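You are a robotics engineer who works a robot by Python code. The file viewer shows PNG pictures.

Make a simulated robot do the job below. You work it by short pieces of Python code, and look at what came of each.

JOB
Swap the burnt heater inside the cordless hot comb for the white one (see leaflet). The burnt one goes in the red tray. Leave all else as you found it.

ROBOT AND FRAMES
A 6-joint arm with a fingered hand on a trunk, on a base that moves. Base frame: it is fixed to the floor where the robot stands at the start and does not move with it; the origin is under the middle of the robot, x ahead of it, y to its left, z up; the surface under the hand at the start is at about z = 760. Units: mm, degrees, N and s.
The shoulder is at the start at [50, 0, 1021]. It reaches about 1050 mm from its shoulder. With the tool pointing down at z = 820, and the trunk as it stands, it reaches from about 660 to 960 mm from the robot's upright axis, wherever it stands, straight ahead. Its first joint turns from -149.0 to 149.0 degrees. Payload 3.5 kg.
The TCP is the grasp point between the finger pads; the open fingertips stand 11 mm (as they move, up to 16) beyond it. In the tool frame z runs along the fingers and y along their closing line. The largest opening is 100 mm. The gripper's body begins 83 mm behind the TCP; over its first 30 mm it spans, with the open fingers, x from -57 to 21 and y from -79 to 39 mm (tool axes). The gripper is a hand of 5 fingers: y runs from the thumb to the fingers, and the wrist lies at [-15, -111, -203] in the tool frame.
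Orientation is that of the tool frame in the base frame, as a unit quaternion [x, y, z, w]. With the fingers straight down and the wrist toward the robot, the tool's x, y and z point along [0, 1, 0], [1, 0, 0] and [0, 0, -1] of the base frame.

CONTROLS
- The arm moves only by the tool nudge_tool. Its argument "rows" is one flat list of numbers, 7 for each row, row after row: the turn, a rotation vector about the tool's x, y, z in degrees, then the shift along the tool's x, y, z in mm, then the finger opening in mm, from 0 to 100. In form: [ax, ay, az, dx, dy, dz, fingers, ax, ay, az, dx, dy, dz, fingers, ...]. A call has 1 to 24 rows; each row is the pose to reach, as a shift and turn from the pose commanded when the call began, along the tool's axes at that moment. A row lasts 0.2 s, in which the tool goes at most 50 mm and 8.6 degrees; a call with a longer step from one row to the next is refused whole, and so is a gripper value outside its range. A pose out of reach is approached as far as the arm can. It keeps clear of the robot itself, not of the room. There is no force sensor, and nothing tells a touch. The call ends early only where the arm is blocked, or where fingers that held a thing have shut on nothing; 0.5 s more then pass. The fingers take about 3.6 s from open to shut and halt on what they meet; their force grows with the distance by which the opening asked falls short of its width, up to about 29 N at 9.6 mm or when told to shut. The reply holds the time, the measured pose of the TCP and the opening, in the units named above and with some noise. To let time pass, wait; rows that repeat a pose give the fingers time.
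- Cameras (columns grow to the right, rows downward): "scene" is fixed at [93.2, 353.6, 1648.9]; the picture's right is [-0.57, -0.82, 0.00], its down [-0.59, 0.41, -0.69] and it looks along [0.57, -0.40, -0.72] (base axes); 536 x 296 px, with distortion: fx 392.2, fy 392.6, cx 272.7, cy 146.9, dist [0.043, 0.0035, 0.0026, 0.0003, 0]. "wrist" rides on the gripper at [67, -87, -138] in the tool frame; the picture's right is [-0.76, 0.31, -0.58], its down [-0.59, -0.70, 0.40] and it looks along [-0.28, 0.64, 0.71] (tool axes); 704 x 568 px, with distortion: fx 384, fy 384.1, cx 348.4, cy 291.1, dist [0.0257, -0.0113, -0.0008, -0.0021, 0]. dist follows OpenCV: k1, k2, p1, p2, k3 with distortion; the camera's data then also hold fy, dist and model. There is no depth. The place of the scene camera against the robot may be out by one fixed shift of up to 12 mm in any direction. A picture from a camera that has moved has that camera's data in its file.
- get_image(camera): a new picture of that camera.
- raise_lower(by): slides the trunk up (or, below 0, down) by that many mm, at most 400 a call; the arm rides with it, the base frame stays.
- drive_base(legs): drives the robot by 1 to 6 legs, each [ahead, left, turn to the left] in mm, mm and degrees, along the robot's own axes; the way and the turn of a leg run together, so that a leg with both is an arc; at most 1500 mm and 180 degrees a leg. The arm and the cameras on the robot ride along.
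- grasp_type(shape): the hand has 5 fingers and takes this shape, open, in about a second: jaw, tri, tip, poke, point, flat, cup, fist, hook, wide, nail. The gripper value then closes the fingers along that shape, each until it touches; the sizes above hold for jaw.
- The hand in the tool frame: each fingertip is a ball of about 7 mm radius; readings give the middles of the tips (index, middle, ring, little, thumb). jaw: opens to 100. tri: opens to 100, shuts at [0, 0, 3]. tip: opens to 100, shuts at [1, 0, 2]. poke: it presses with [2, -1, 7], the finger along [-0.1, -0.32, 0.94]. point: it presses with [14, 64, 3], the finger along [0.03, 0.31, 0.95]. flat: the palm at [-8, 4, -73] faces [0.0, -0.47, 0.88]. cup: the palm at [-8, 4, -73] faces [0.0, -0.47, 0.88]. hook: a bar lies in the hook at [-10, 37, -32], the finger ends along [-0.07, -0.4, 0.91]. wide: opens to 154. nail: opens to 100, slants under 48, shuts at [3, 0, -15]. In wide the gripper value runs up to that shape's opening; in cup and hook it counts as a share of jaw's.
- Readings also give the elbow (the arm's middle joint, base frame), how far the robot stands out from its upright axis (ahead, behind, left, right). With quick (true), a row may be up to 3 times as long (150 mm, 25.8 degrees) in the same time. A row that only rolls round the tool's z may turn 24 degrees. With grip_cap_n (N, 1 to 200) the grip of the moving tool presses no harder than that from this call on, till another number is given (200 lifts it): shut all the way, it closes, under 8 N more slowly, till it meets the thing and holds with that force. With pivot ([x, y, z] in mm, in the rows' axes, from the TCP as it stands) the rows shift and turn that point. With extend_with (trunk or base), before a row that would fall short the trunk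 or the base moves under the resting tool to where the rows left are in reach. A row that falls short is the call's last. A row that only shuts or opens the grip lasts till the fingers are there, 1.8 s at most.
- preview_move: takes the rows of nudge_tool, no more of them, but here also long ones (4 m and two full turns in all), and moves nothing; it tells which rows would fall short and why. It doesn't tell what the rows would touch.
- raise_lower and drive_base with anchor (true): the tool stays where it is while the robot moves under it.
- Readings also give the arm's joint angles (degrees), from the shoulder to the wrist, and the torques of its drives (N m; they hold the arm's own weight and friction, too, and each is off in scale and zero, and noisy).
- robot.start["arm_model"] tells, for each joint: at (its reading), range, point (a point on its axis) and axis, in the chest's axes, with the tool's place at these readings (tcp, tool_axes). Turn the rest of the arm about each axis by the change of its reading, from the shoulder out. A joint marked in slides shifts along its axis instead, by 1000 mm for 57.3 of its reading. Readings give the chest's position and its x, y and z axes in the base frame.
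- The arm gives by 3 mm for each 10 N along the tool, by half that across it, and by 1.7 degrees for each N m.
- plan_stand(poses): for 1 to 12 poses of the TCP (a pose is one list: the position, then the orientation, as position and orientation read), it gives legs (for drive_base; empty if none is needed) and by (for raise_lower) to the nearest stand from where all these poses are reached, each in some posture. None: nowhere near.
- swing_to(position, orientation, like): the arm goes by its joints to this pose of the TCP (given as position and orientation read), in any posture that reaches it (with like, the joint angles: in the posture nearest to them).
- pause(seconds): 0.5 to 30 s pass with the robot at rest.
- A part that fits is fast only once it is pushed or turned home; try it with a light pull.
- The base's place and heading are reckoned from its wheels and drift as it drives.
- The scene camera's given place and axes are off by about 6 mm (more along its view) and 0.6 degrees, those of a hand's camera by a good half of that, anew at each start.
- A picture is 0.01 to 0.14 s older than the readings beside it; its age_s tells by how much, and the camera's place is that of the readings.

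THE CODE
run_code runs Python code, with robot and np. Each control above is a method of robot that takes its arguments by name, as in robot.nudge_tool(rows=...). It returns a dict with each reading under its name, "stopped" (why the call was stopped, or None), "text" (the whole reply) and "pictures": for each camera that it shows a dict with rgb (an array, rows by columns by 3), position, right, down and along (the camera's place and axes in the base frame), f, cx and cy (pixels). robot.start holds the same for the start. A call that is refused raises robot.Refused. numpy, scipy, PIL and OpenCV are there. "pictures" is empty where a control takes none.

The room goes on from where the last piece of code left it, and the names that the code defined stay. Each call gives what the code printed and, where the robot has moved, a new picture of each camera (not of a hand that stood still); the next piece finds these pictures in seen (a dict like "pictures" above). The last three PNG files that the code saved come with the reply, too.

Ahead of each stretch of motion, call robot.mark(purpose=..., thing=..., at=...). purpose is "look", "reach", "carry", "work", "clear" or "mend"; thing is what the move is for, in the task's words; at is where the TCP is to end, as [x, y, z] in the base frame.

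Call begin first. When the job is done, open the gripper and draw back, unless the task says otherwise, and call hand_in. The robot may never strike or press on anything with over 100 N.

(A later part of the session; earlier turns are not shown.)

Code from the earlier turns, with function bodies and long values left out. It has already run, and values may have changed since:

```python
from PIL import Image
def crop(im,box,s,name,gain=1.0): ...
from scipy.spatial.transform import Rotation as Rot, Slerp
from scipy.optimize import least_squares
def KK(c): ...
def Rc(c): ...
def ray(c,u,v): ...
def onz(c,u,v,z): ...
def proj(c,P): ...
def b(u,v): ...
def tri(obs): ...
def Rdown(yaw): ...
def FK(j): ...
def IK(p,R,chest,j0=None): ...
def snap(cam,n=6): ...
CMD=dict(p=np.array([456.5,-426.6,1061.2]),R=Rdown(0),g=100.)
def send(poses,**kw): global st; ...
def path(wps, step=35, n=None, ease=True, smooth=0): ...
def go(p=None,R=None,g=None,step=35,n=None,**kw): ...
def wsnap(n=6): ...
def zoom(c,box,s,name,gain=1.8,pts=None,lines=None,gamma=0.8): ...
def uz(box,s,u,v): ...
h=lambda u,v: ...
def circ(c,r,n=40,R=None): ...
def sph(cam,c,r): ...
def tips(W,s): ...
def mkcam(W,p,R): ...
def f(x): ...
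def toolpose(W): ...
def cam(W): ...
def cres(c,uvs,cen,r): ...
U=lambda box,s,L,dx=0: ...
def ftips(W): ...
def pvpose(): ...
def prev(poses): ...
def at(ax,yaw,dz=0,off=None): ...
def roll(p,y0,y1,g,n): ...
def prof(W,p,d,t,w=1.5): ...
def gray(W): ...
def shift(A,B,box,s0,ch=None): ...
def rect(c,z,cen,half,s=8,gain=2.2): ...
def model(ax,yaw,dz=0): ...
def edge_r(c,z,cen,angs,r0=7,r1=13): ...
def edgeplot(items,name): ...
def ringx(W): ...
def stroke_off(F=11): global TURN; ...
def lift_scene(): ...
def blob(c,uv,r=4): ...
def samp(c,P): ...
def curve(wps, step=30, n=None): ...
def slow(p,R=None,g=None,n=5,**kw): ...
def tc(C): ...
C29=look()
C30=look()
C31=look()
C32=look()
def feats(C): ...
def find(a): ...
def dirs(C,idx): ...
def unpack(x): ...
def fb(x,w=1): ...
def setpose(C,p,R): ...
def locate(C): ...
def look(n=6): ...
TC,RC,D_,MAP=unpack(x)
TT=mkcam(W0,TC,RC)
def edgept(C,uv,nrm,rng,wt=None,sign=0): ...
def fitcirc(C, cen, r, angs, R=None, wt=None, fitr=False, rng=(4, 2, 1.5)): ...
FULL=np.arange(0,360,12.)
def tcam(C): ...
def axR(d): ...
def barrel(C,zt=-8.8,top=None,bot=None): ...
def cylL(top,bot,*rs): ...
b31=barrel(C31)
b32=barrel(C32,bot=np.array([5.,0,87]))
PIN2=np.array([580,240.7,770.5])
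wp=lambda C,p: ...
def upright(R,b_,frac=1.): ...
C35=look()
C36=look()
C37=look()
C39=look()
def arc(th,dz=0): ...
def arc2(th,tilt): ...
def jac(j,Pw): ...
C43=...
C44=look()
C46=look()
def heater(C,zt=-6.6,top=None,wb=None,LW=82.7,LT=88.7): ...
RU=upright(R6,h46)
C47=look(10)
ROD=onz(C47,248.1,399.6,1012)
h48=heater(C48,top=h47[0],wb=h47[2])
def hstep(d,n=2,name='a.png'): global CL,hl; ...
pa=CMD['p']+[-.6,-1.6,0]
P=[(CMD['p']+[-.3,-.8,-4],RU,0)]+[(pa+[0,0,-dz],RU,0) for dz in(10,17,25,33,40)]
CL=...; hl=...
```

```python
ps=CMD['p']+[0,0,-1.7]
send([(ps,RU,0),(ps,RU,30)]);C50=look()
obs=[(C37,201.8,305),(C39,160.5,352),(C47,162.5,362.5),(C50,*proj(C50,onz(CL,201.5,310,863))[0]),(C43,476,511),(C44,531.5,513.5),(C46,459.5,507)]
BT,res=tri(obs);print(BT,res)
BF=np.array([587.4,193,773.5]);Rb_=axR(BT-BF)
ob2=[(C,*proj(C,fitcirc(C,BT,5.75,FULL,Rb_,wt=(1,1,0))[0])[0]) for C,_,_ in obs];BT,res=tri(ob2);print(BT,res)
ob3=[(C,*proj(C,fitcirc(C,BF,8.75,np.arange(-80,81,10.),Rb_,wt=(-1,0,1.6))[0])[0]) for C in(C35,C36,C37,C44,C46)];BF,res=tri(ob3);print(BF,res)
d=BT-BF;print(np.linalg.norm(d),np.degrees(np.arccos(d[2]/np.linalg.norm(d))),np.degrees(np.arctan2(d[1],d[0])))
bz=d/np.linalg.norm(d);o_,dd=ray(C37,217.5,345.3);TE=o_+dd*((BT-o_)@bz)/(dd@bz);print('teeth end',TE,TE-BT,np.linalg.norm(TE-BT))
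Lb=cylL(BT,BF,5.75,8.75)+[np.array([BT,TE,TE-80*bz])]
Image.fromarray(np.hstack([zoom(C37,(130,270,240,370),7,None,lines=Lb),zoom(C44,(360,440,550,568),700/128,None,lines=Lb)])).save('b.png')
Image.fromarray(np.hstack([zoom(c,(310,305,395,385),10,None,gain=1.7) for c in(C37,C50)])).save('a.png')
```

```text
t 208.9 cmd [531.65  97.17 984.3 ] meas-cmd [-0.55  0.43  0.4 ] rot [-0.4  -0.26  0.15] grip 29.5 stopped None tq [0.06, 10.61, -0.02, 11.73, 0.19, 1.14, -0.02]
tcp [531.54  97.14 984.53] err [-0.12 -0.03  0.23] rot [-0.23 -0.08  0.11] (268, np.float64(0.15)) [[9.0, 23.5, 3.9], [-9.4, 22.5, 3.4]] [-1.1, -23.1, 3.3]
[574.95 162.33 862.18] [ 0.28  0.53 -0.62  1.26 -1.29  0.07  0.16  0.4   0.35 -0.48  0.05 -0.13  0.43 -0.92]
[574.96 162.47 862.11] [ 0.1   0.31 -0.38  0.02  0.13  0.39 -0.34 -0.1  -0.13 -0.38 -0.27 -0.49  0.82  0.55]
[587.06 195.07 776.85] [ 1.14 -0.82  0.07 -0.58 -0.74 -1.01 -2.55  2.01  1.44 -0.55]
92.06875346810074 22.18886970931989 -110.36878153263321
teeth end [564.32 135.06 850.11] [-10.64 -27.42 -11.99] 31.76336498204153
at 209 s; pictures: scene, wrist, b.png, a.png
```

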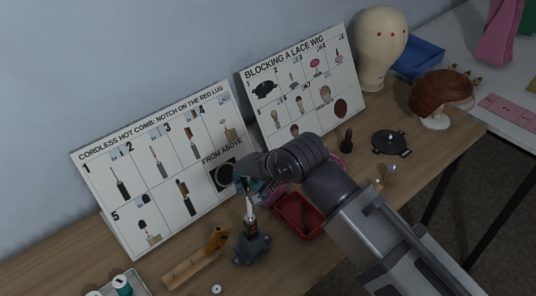

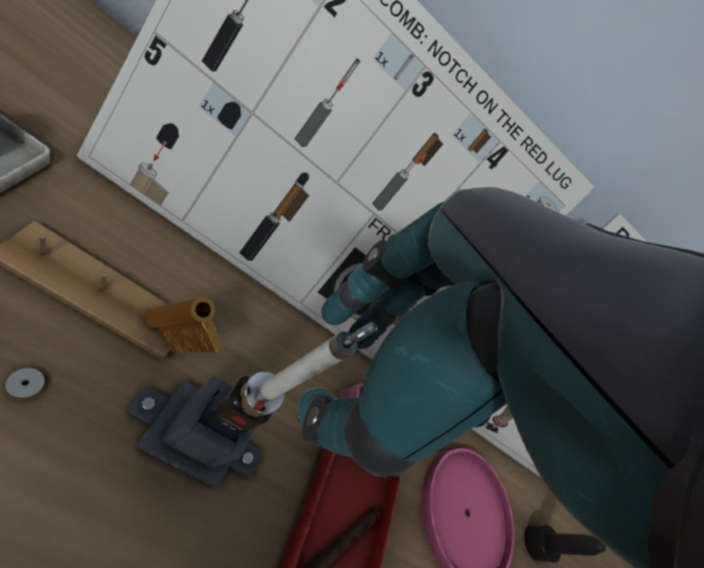

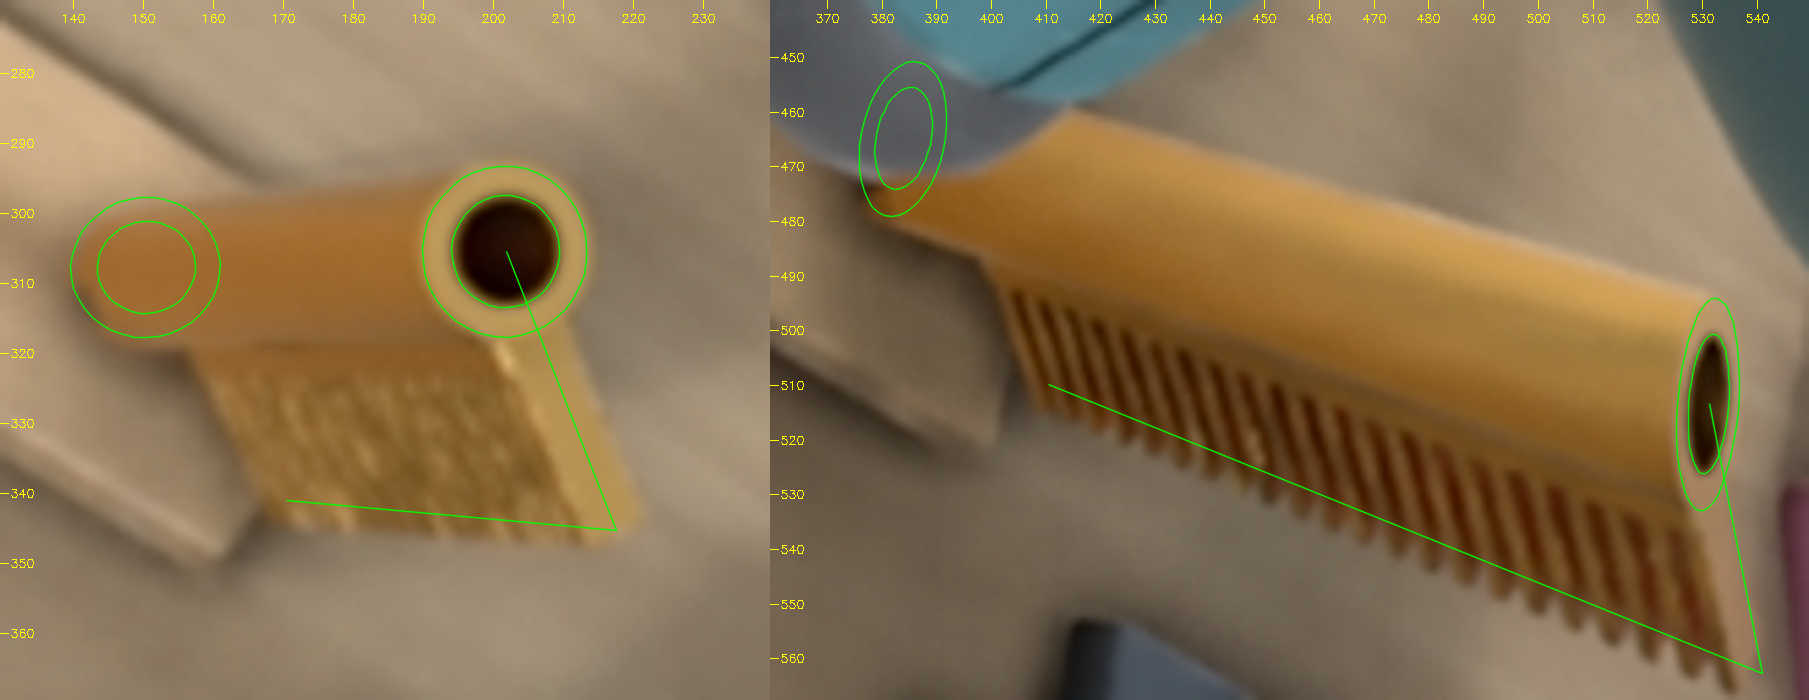

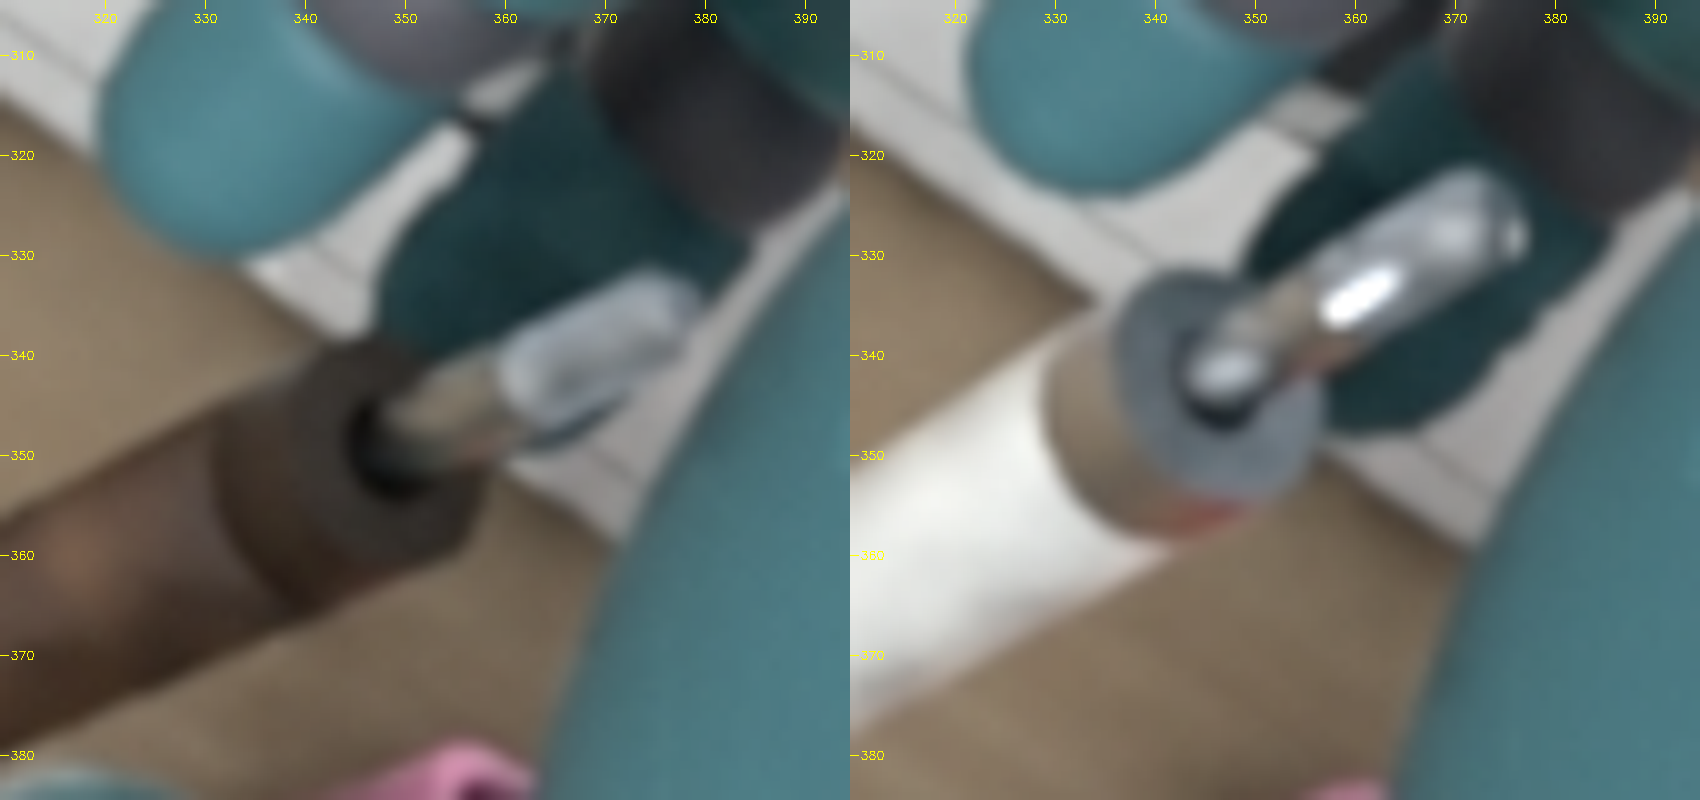

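```python
BF=BT-95.8*bz;print(BF)
G=BT-bz*(862.1-849.5)/bz[2]
RG=Rdown(-21)*Rot.from_euler('y',-3,degrees=True);print(RG.apply([0,0,-100]))
pg=G-RG.apply([-1.0,.5,3.3]);print(pg)
robot.mark(purpose='reach',thing='brass comb barrel',at=list(pg))
P=curve([([532,98,1045],RU,32),([560,150,1045],Rdown(-10),36),(pg+[4,10,130],RG,36),(pg+[1,2,14],RG,36)],step=21)+[(pg+[0,0,dz],RG,36) for dz in(6,1.5,-.5)]
r=send(P);C51=look()
zoom(C51,(190,300,400,450),7,'a.png',gain=2.2,lines=cylL(BT,BF,5.75,8.75))
print(C51['R'].inv().apply(G-C51['tcp']))
```

```text
[587.55 196.39 773.4 ]
[ 1.88  4.89 99.86]
[576.7  168.57 852.75]
t 212.8 cmd [576.7  168.57 852.25] meas-cmd [0.5  0.33 2.35] rot [-0.04 -0.38  0.23] grip 33.9 stopped None tq [0.46, 11.17, -0.31, 2.51, -0.57, 0.76, -0.02]
tcp [577.26 168.12 855.78] err [ 0.56 -0.45  3.54] rot [ 0.04 -0.37  0.25] (56, np.float64(0.55)) [[9.0, 24.4, 3.3], [-7.8, 25.4, 4.1]] [-0.2, -25.9, 3.1]
[-0.64 -0.22  6.32]
at 213 s; pictures: scene, wrist, a.png
```

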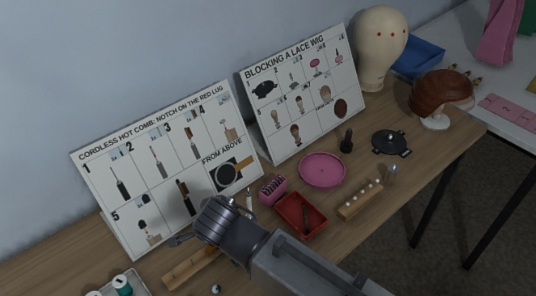

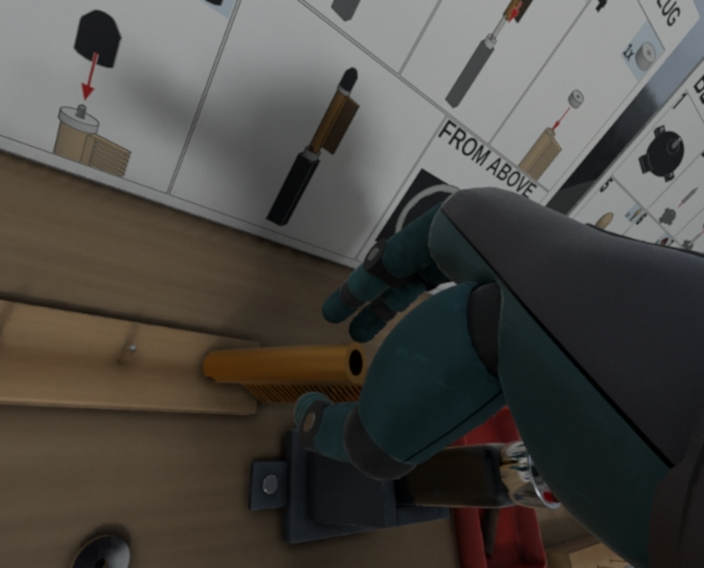

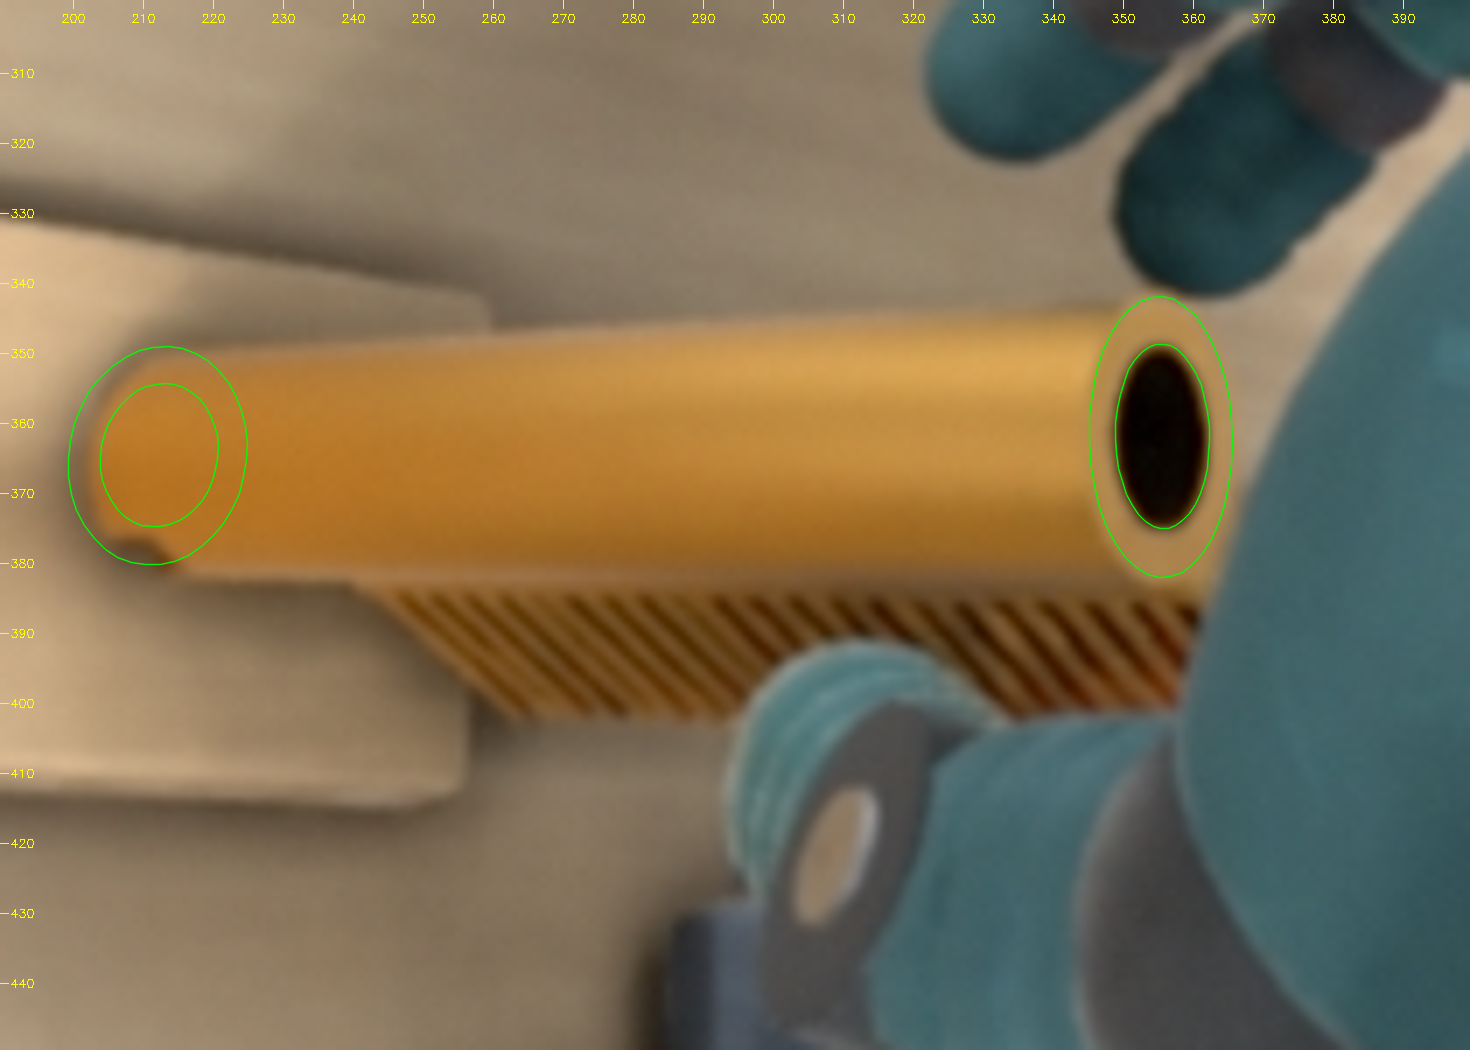

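```python
pg2=CMD['p']+[0.5,1.2,-3.5]
r=send([(pg2,RG,30),(pg2,RG,0)],grip_cap_n=4);C52=look()
zoom(C52,(190,300,400,450),7,'a.png',gain=2.2)
```

```text
t 214.9 cmd [577.2  169.77 848.75] meas-cmd [ 0.   -0.97  1.05] rot [-0.04 -0.38  0.23] grip 14.4 stopped None tq [0.05, 11.59, -0.59, 2.42, -0.5, 0.86, -0.01]
tcp [577.08 169.17 851.06] err [-0.12 -0.6   2.31] rot [ 0.09 -0.37  0.27] (51, np.float64(0.67)) [[8.8, 12.8, 3.3], [-7.5, 11.3, 4.4]] [-0.3, -16.1, 2.9]
at 215 s; pictures: scene, wrist, a.png
```

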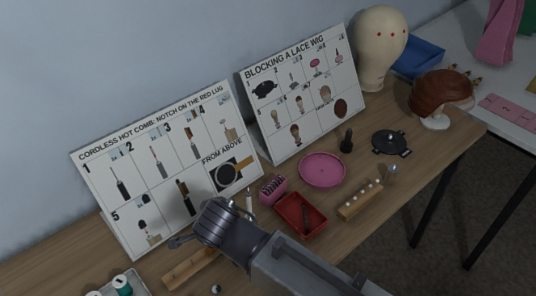

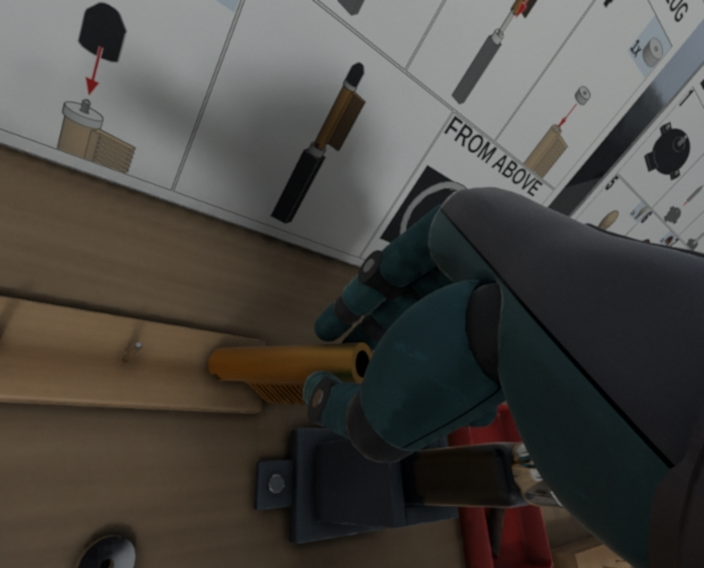

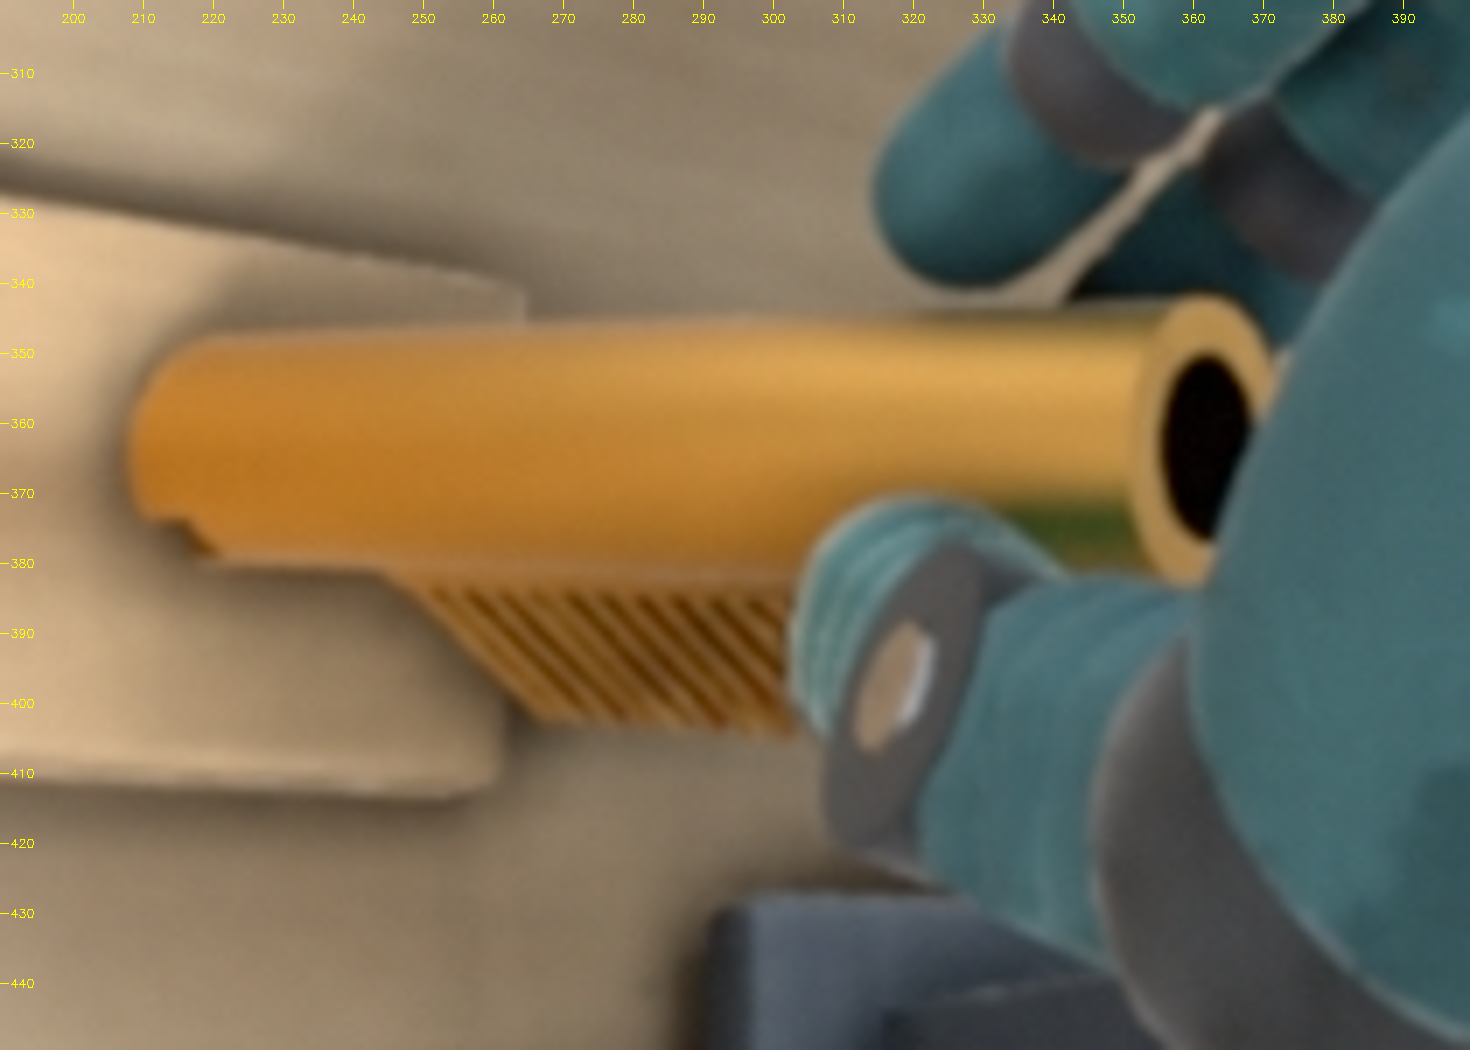

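```python
RV=Rdown(-21);pe=np.array([587.8,195,851.7]);pst=CMD['p'].copy();sl=Slerp([0,1],Rot.concatenate([RG,RV]))
robot.mark(purpose='carry',thing='brass comb barrel (stand up, lift off the peg)',at=list(pe))
r=send([(pst+(pe-pst)*u+[0,0,1.3*4*u*(1-u)],sl(u),0) for u in(.1,.3,.52,.74,.92,1.)]);C53=look()
zt=C53['tcp'][2]-(770.5+95.5)
b53=barrel(C53,zt,top=np.array([0,0,zt]),bot=np.array([0,0,zt+95.8]));print(wp(C53,b53[0]),wp(C53,b53[1]))
zoom(C53,(190,300,400,450),7,'a.png',gain=2.2,lines=cylL(wp(C53,b53[0]),wp(C53,b53[1]),5.75,8.75)+[circ(PIN2+[0,0,25.5],2)])
```

```text
t 216.5 cmd [587.8 195.  851.7] meas-cmd [ 0.1 -0.1  0.4] rot [-0.06  0.09 -0.03] grip 14.3 stopped None tq [-1.33, 11.85, -0.27, 3.34, -0.58, 0.83, 0.09]
tcp [588.81 193.66 852.8 ] err [ 1.01 -1.34  1.1 ] rot [ 0.08  0.09 -0.1 ] (47, np.float64(0.64)) [[8.8, 12.8, 3.3], [-7.8, 11.2, 3.2]] [0.5, -14.8, 3.5]
top [  0.69  -1.23 -13.2 ] 5.67 bot [ 0.12 -0.68 82.6 ] tilt [-0.34  0.33] 0.04 0.12
[587.93 194.73 866.  ] [588.09 194.14 770.2 ]
at 217 s; pictures: scene, wrist, a.png
```

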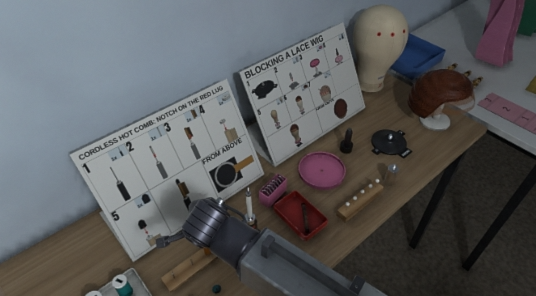

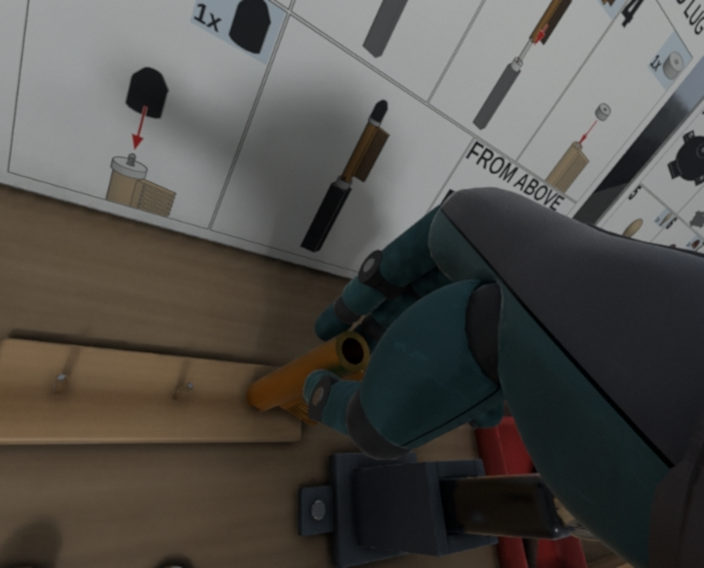

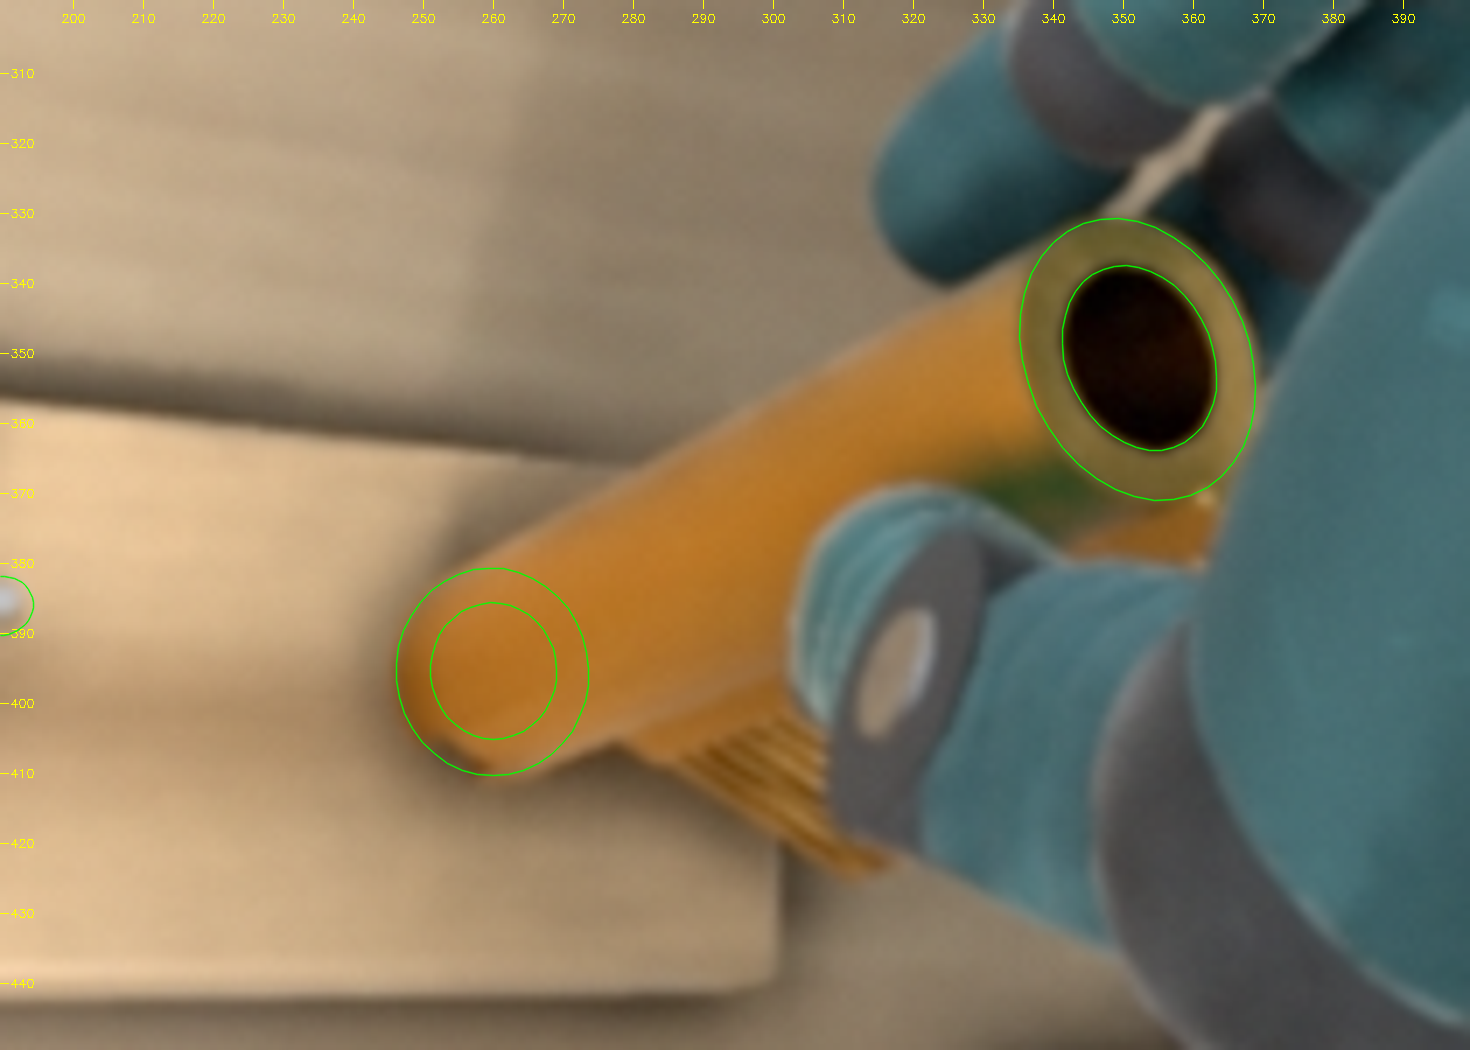

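```python
pe2=pe+[-1,-1,0]
r=send([(pe,RV,0),(pe,RV,0)]+[(pe2+[0,0,dz],RV,0) for dz in(.3,1,3,8,16,27,38,45)],grip_cap_n=12);C54=look()
b54=barrel(C54,zt,top=b53[0],bot=b53[1]+[3,0,0]);print(wp(C54,b54[0]),wp(C54,b54[1]))
zoom(C54,(190,300,400,450),7,'a.png',gain=2.2,lines=cylL(wp(C54,b54[0]),wp(C54,b54[1]),5.75,8.75))
```

```text
t 218.8 cmd [586.8 194.  896.7] meas-cmd [-1.6 -1.4  0.6] rot [ 0.    0.   -0.03] grip 11.1 stopped None tq [0.45, 12.98, -0.47, 5.59, -0.59, 0.95, -0.01]
tcp [586.68 192.55 898.19] err [-0.12 -1.45  1.49] rot [ 0.09  0.12 -0.08] (81, np.float64(0.62)) [[8.6, 11.4, 2.5], [-8.1, 9.8, 4.7]] [0.8, -13.1, 2.0]
top [ -0.23  -0.42 -13.2 ] 5.63 bot [ 9.03 -1.64 82.15] tilt [ 5.54 -0.73] 0.04 0.09
[586.23 192.46 911.39] [588.22 201.7  816.06]
at 219 s; pictures: scene, wrist, a.png
```

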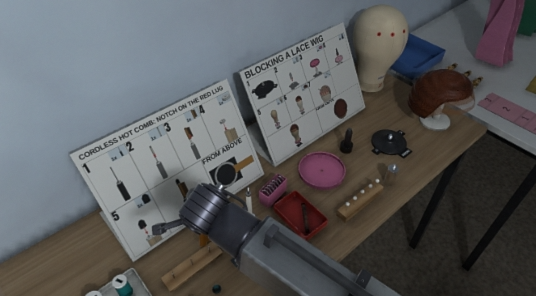

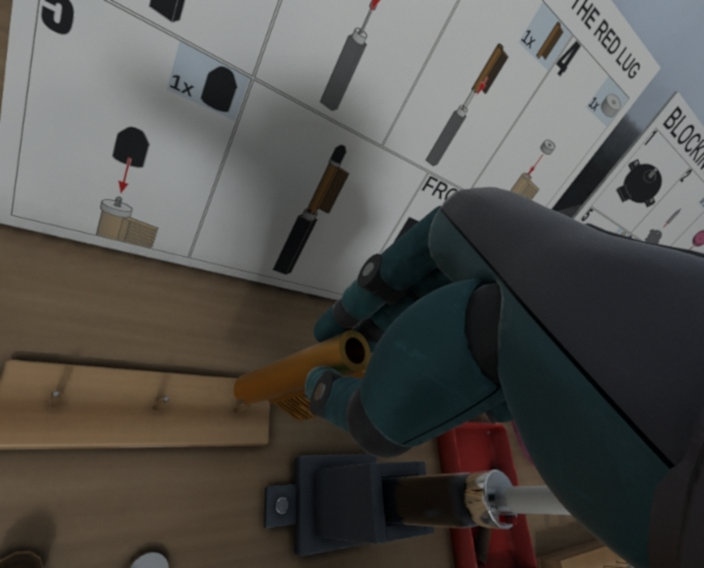

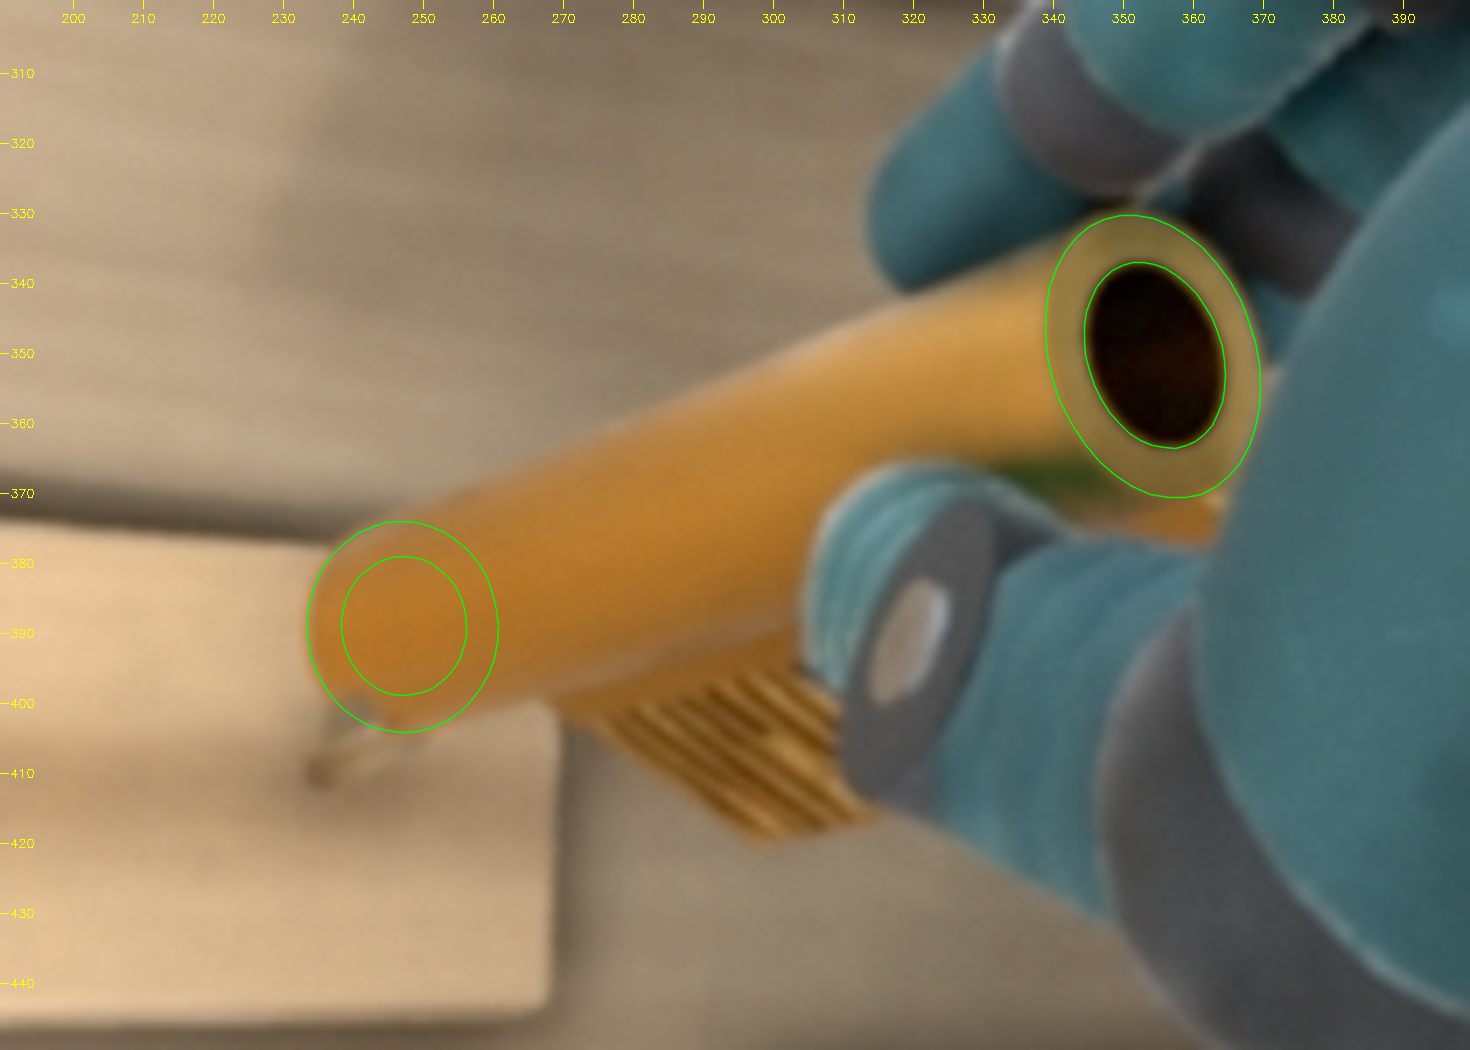

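```python
def teeth(C,b_,uv,ax=80):
    t,b=wp(C,b_[0]),wp(C,b_[1]);a=(b-t)/np.linalg.norm(b-t);o_,d=ray(C,*uv);c=t+ax*a;X=o_+d*((c-o_)@a)/(d@a)-c
    return X,np.linalg.norm(X),np.degrees(np.arctan2(X[1],X[0]))+90
b30=barrel(C30);print(teeth(C30,b30,(308.5,424.7)),teeth(C31,b31,(307.5,423.8)),teeth(C32,b32,(301,421)),teeth(C54,b54,(298.7,420)),sep='\n')
b54x=(b54[0],b54[1]+[1.5,0,0])
RW=upright(Rdown(6),b54x)
pt=np.array([534.2,100,1026])-RW.apply(b54x[1])
robot.mark(purpose='carry',thing='brass comb barrel (onto the heater)',at=list(pt))
r=send(curve([([584,192,1050],Rdown(-14),0),([560,150,1118],Slerp([0,1],Rot.concatenate([RV,RW]))(.7),0),(pt+[3,6,6],RW,0)],step=21)+[(pt+[1,2,3],RW,0),(pt+[0,.5,1],RW,0),(pt,RW,0)])
C55=look(10);b55=barrel(C55,zt,top=b54[0],bot=b54x[1]);print(wp(C55,b55[0]),wp(C55,b55[1]))
zoom(C55,(180,320,380,450),8,'a.png',gain=1.7,lines=cylL(wp(C55,b55[0]),wp(C55,b55[1]),8.75)+[circ([534.2,100,993.5],5.4),circ([534.2,100,904.5],12.5)])
zoom(C55,(210,370,320,435),14,'b.png',gain=1.7)
```

```text
top [-0.54  0.93 -8.8 ] 5.81 bot [ 1.11 -2.63 86.92] tilt [ 0.99 -2.13] 0.04 0.21
(array([  0.78, -32.71,  -0.56]), np.float64(32.727177506832746), np.float64(1.3711777987031866))
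(array([ -1.09, -32.21,  -0.7 ]), np.float64(32.236395150027626), np.float64(-1.930300292827397))
(array([ -0.43, -31.88,  -2.39]), np.float64(31.97279747785395), np.float64(-0.7769139904500122))
(array([-15.72, -27.5 ,  -2.99]), np.float64(31.815390054485952), np.float64(-29.74675875563858))
t 222.7 cmd [ 534.91   98.82 1108.82] meas-cmd [-0.51  0.28 -0.12] rot [ 0.07 -0.06  0.01] grip 10.3 stopped None tq [-1.19, 11.28, 0.54, 18.69, -0.17, 1.47, 0.02]
tcp [ 534.64   98.54 1109.98] err [-0.27 -0.28  1.15] rot [ 0.15  0.   -0.11] (296, np.float64(0.17)) [[8.6, 11.4, 2.5], [-9.8, 8.3, 4.1]] [0.8, -13.1, 2.0]
top [ -1.03  -0.19 -13.2 ] 5.57 bot [10.35 -2.8  81.89] tilt [ 6.81 -1.56] 0.05 0.18
[ 534.23   98.92 1123.2 ] [ 532.79   99.67 1027.42]
at 223 s; pictures: scene, wrist, a.png, b.png
```

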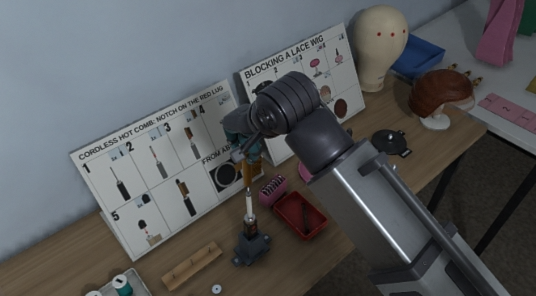

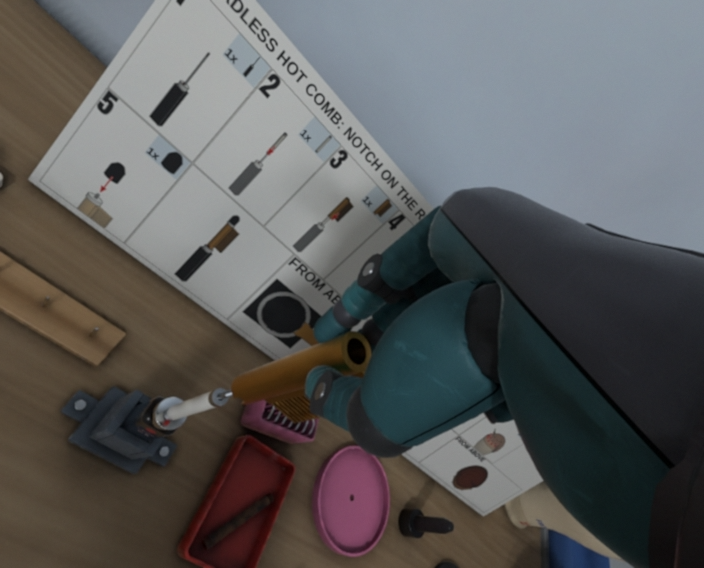

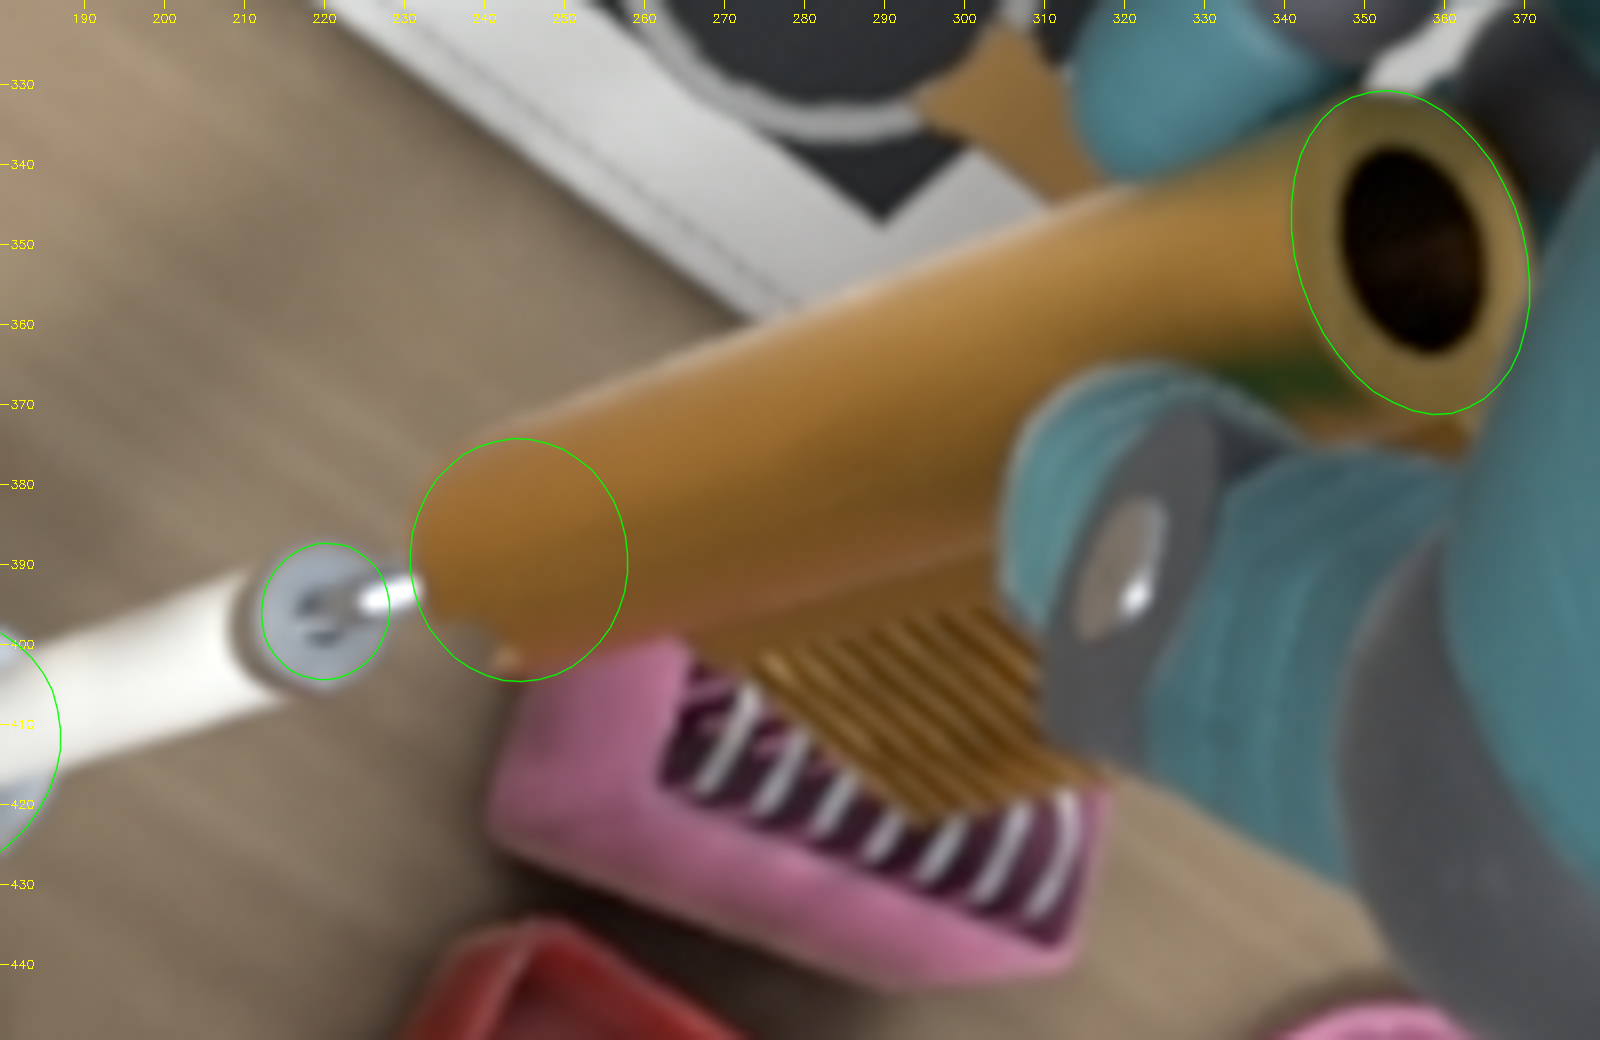

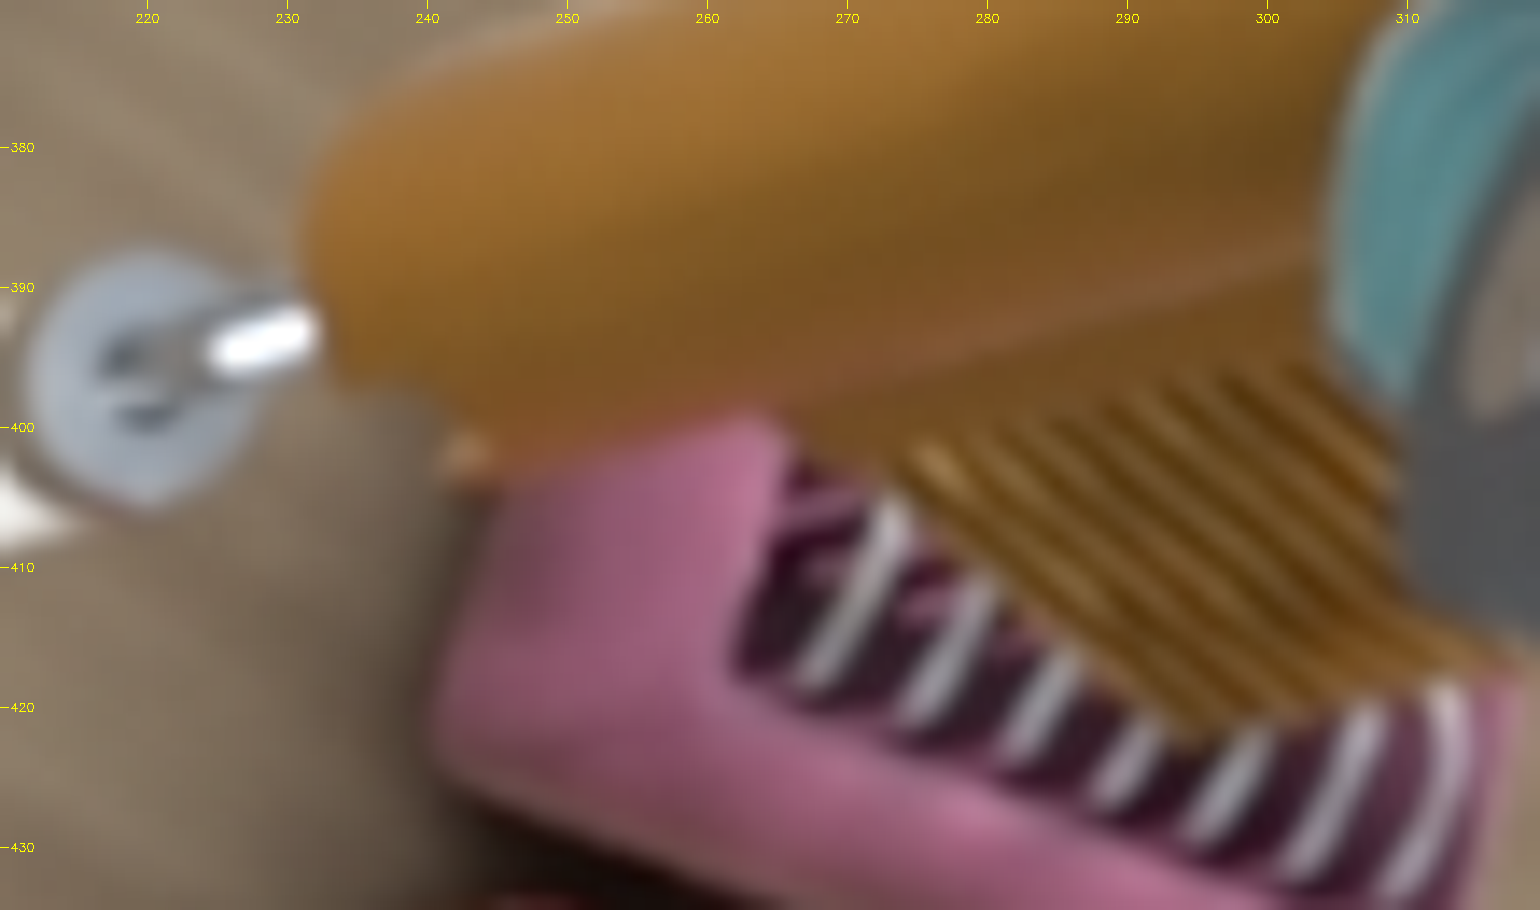

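```python
def barrel2(C,zt,top,bot,LB=95.5,RO=8.72):
    T=tcam(C)
    for i in range(4):
        R=axR(bot-top);top,rr,e1=fitcirc(T,top,5.75,FULL,R,wt=(1,1,0),fitr=True);top=onz(T,*proj(T,top)[0],zt)
        def model(xy):
            b=np.array([xy[0],xy[1],zt+np.sqrt(LB**2-np.sum((xy-top[:2])**2))]);a=(b-top)/LB;v=TC-b;v-=a*(v@a);D=np.linalg.norm(v);v/=D;n=np.cross(a,v);al=np.arccos(RO/D)
            E=lambda t:RO*(np.cos(t)*v+np.sin(t)*n);Pm=[];Tm=[];Cm=[]
            sg=1 if proj(T,b+n)[0,1]<proj(T,b)[0,1] else -1
            for s_ in np.arange(0,55,4.):Pm.append(b-a*s_+E(sg*al));Tm.append(a);Cm.append(b-a*s_)
            for s_ in np.arange(1,14,1.5):Pm.append(b-a*s_+E(-sg*al));Tm.append(a);Cm.append(b-a*s_)
            for t_ in np.radians(np.arange(-12,80,4.))*sg:Pm.append(b+E(t_));Tm.append(np.cross(a,E(t_))/RO);Cm.append(b)
            uv=proj(T,Pm);Tn=proj(T,np.array(Pm)+.01*np.array(Tm))-uv;N=np.c_[Tn[:,1],-Tn[:,0]];N/=np.linalg.norm(N,axis=1)[:,None];N*=np.sign(((uv-proj(T,Cm))*N).sum(1))[:,None]
            return uv,N,b
        uv,N,_=model(bot[:2]);Q=np.array([edgept(T,u,n,(4,2.5,1.5,1.5)[i],(-.5,-.3,1.6))[0] for u,n in zip(uv,N)])
        s=least_squares(lambda x:np.r_[((model(x[:2])[0]-Q)*N).sum(1)+x[2],x[2]*.5],[*bot[:2],0],loss='cauchy',f_scale=.3);bot=model(s.x[:2])[2]
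    print('top',top,'bot',bot,'tilt',np.degrees((bot-top)[:2]/LB),'bias',round(s.x[2],2),round(np.median(np.abs(s.fun)),2),'world',wp(C,top),wp(C,bot));return top,bot
b55=barrel2(C55,zt,*b55);b53=barrel2(C53,zt,*b53);b31=barrel2(C31,-8.8,*b31)
print(teeth(C55,b55,(295,423)),teeth(C31,b31,(307.5,423.8)))
HT=fitcirc(C55,[534.2,100,993.3],5.5,np.r_[-150:151:12.],wt=(0,0,-1),fitr=True);print(HT,fitcirc(C50,[534.2,100,993.3],5.5,np.r_[-150:151:12.],wt=(0,0,-1),fitr=True))
print('collar',[fitcirc(C,[534.2,100,904.5],12.5,np.r_[-130:131:12.],wt=(-1,-1,-1))[0] for C in(C31,C50,C55)])
zoom(C55,(210,370,320,435),14,'b.png',gain=1.7,lines=cylL(wp(C55,b55[0]),wp(C55,b55[1]),8.75))
Image.fromarray(np.hstack([rect(c,907,(534,100),22,12) for c in (C29,C37,C50)])).save('a.png')
```

```text
top [ -1.03  -0.18 -13.2 ] bot [10.62 -2.98 81.55] tilt [ 6.99 -1.68] bias -0.58 0.33 world [ 534.24   98.92 1123.2 ] [ 532.57   99.96 1027.72]
top [  0.7   -1.23 -13.2 ] bot [ 0.85 -1.62 82.3 ] tilt [ 0.09 -0.24] bias -1.24 0.06 world [587.93 194.73 866.  ] [587.47 195.15 770.5 ]
top [-0.76  1.13 -8.8 ] bot [ 1.37 -0.74 86.66] tilt [ 1.27 -1.12] bias -0.35 0.15 world [ 535.2    99.24 1032.05] [533.3  101.46 936.59]
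(array([ -2.85, -32.01,  -0.3 ]), np.float64(32.137743235672595), np.float64(-5.094094306425973)) (array([ -0.64, -32.3 ,  -0.74]), np.float64(32.315711335805624), np.float64(-1.1429514079827499))
(array([533.95,  99.87, 993.3 ]), np.float64(5.587576988231391), np.float64(0.06666190743208489)) (array([534.73, 100.51, 993.3 ]), np.float64(6.206676084056744), np.float64(0.19540754693050344))
collar [array([534.24, 100.38, 904.5 ]), array([534.74, 100.04, 904.5 ]), array([534.34, 100.11, 904.5 ])]
at 223 s; pictures: b.png, a.png
```

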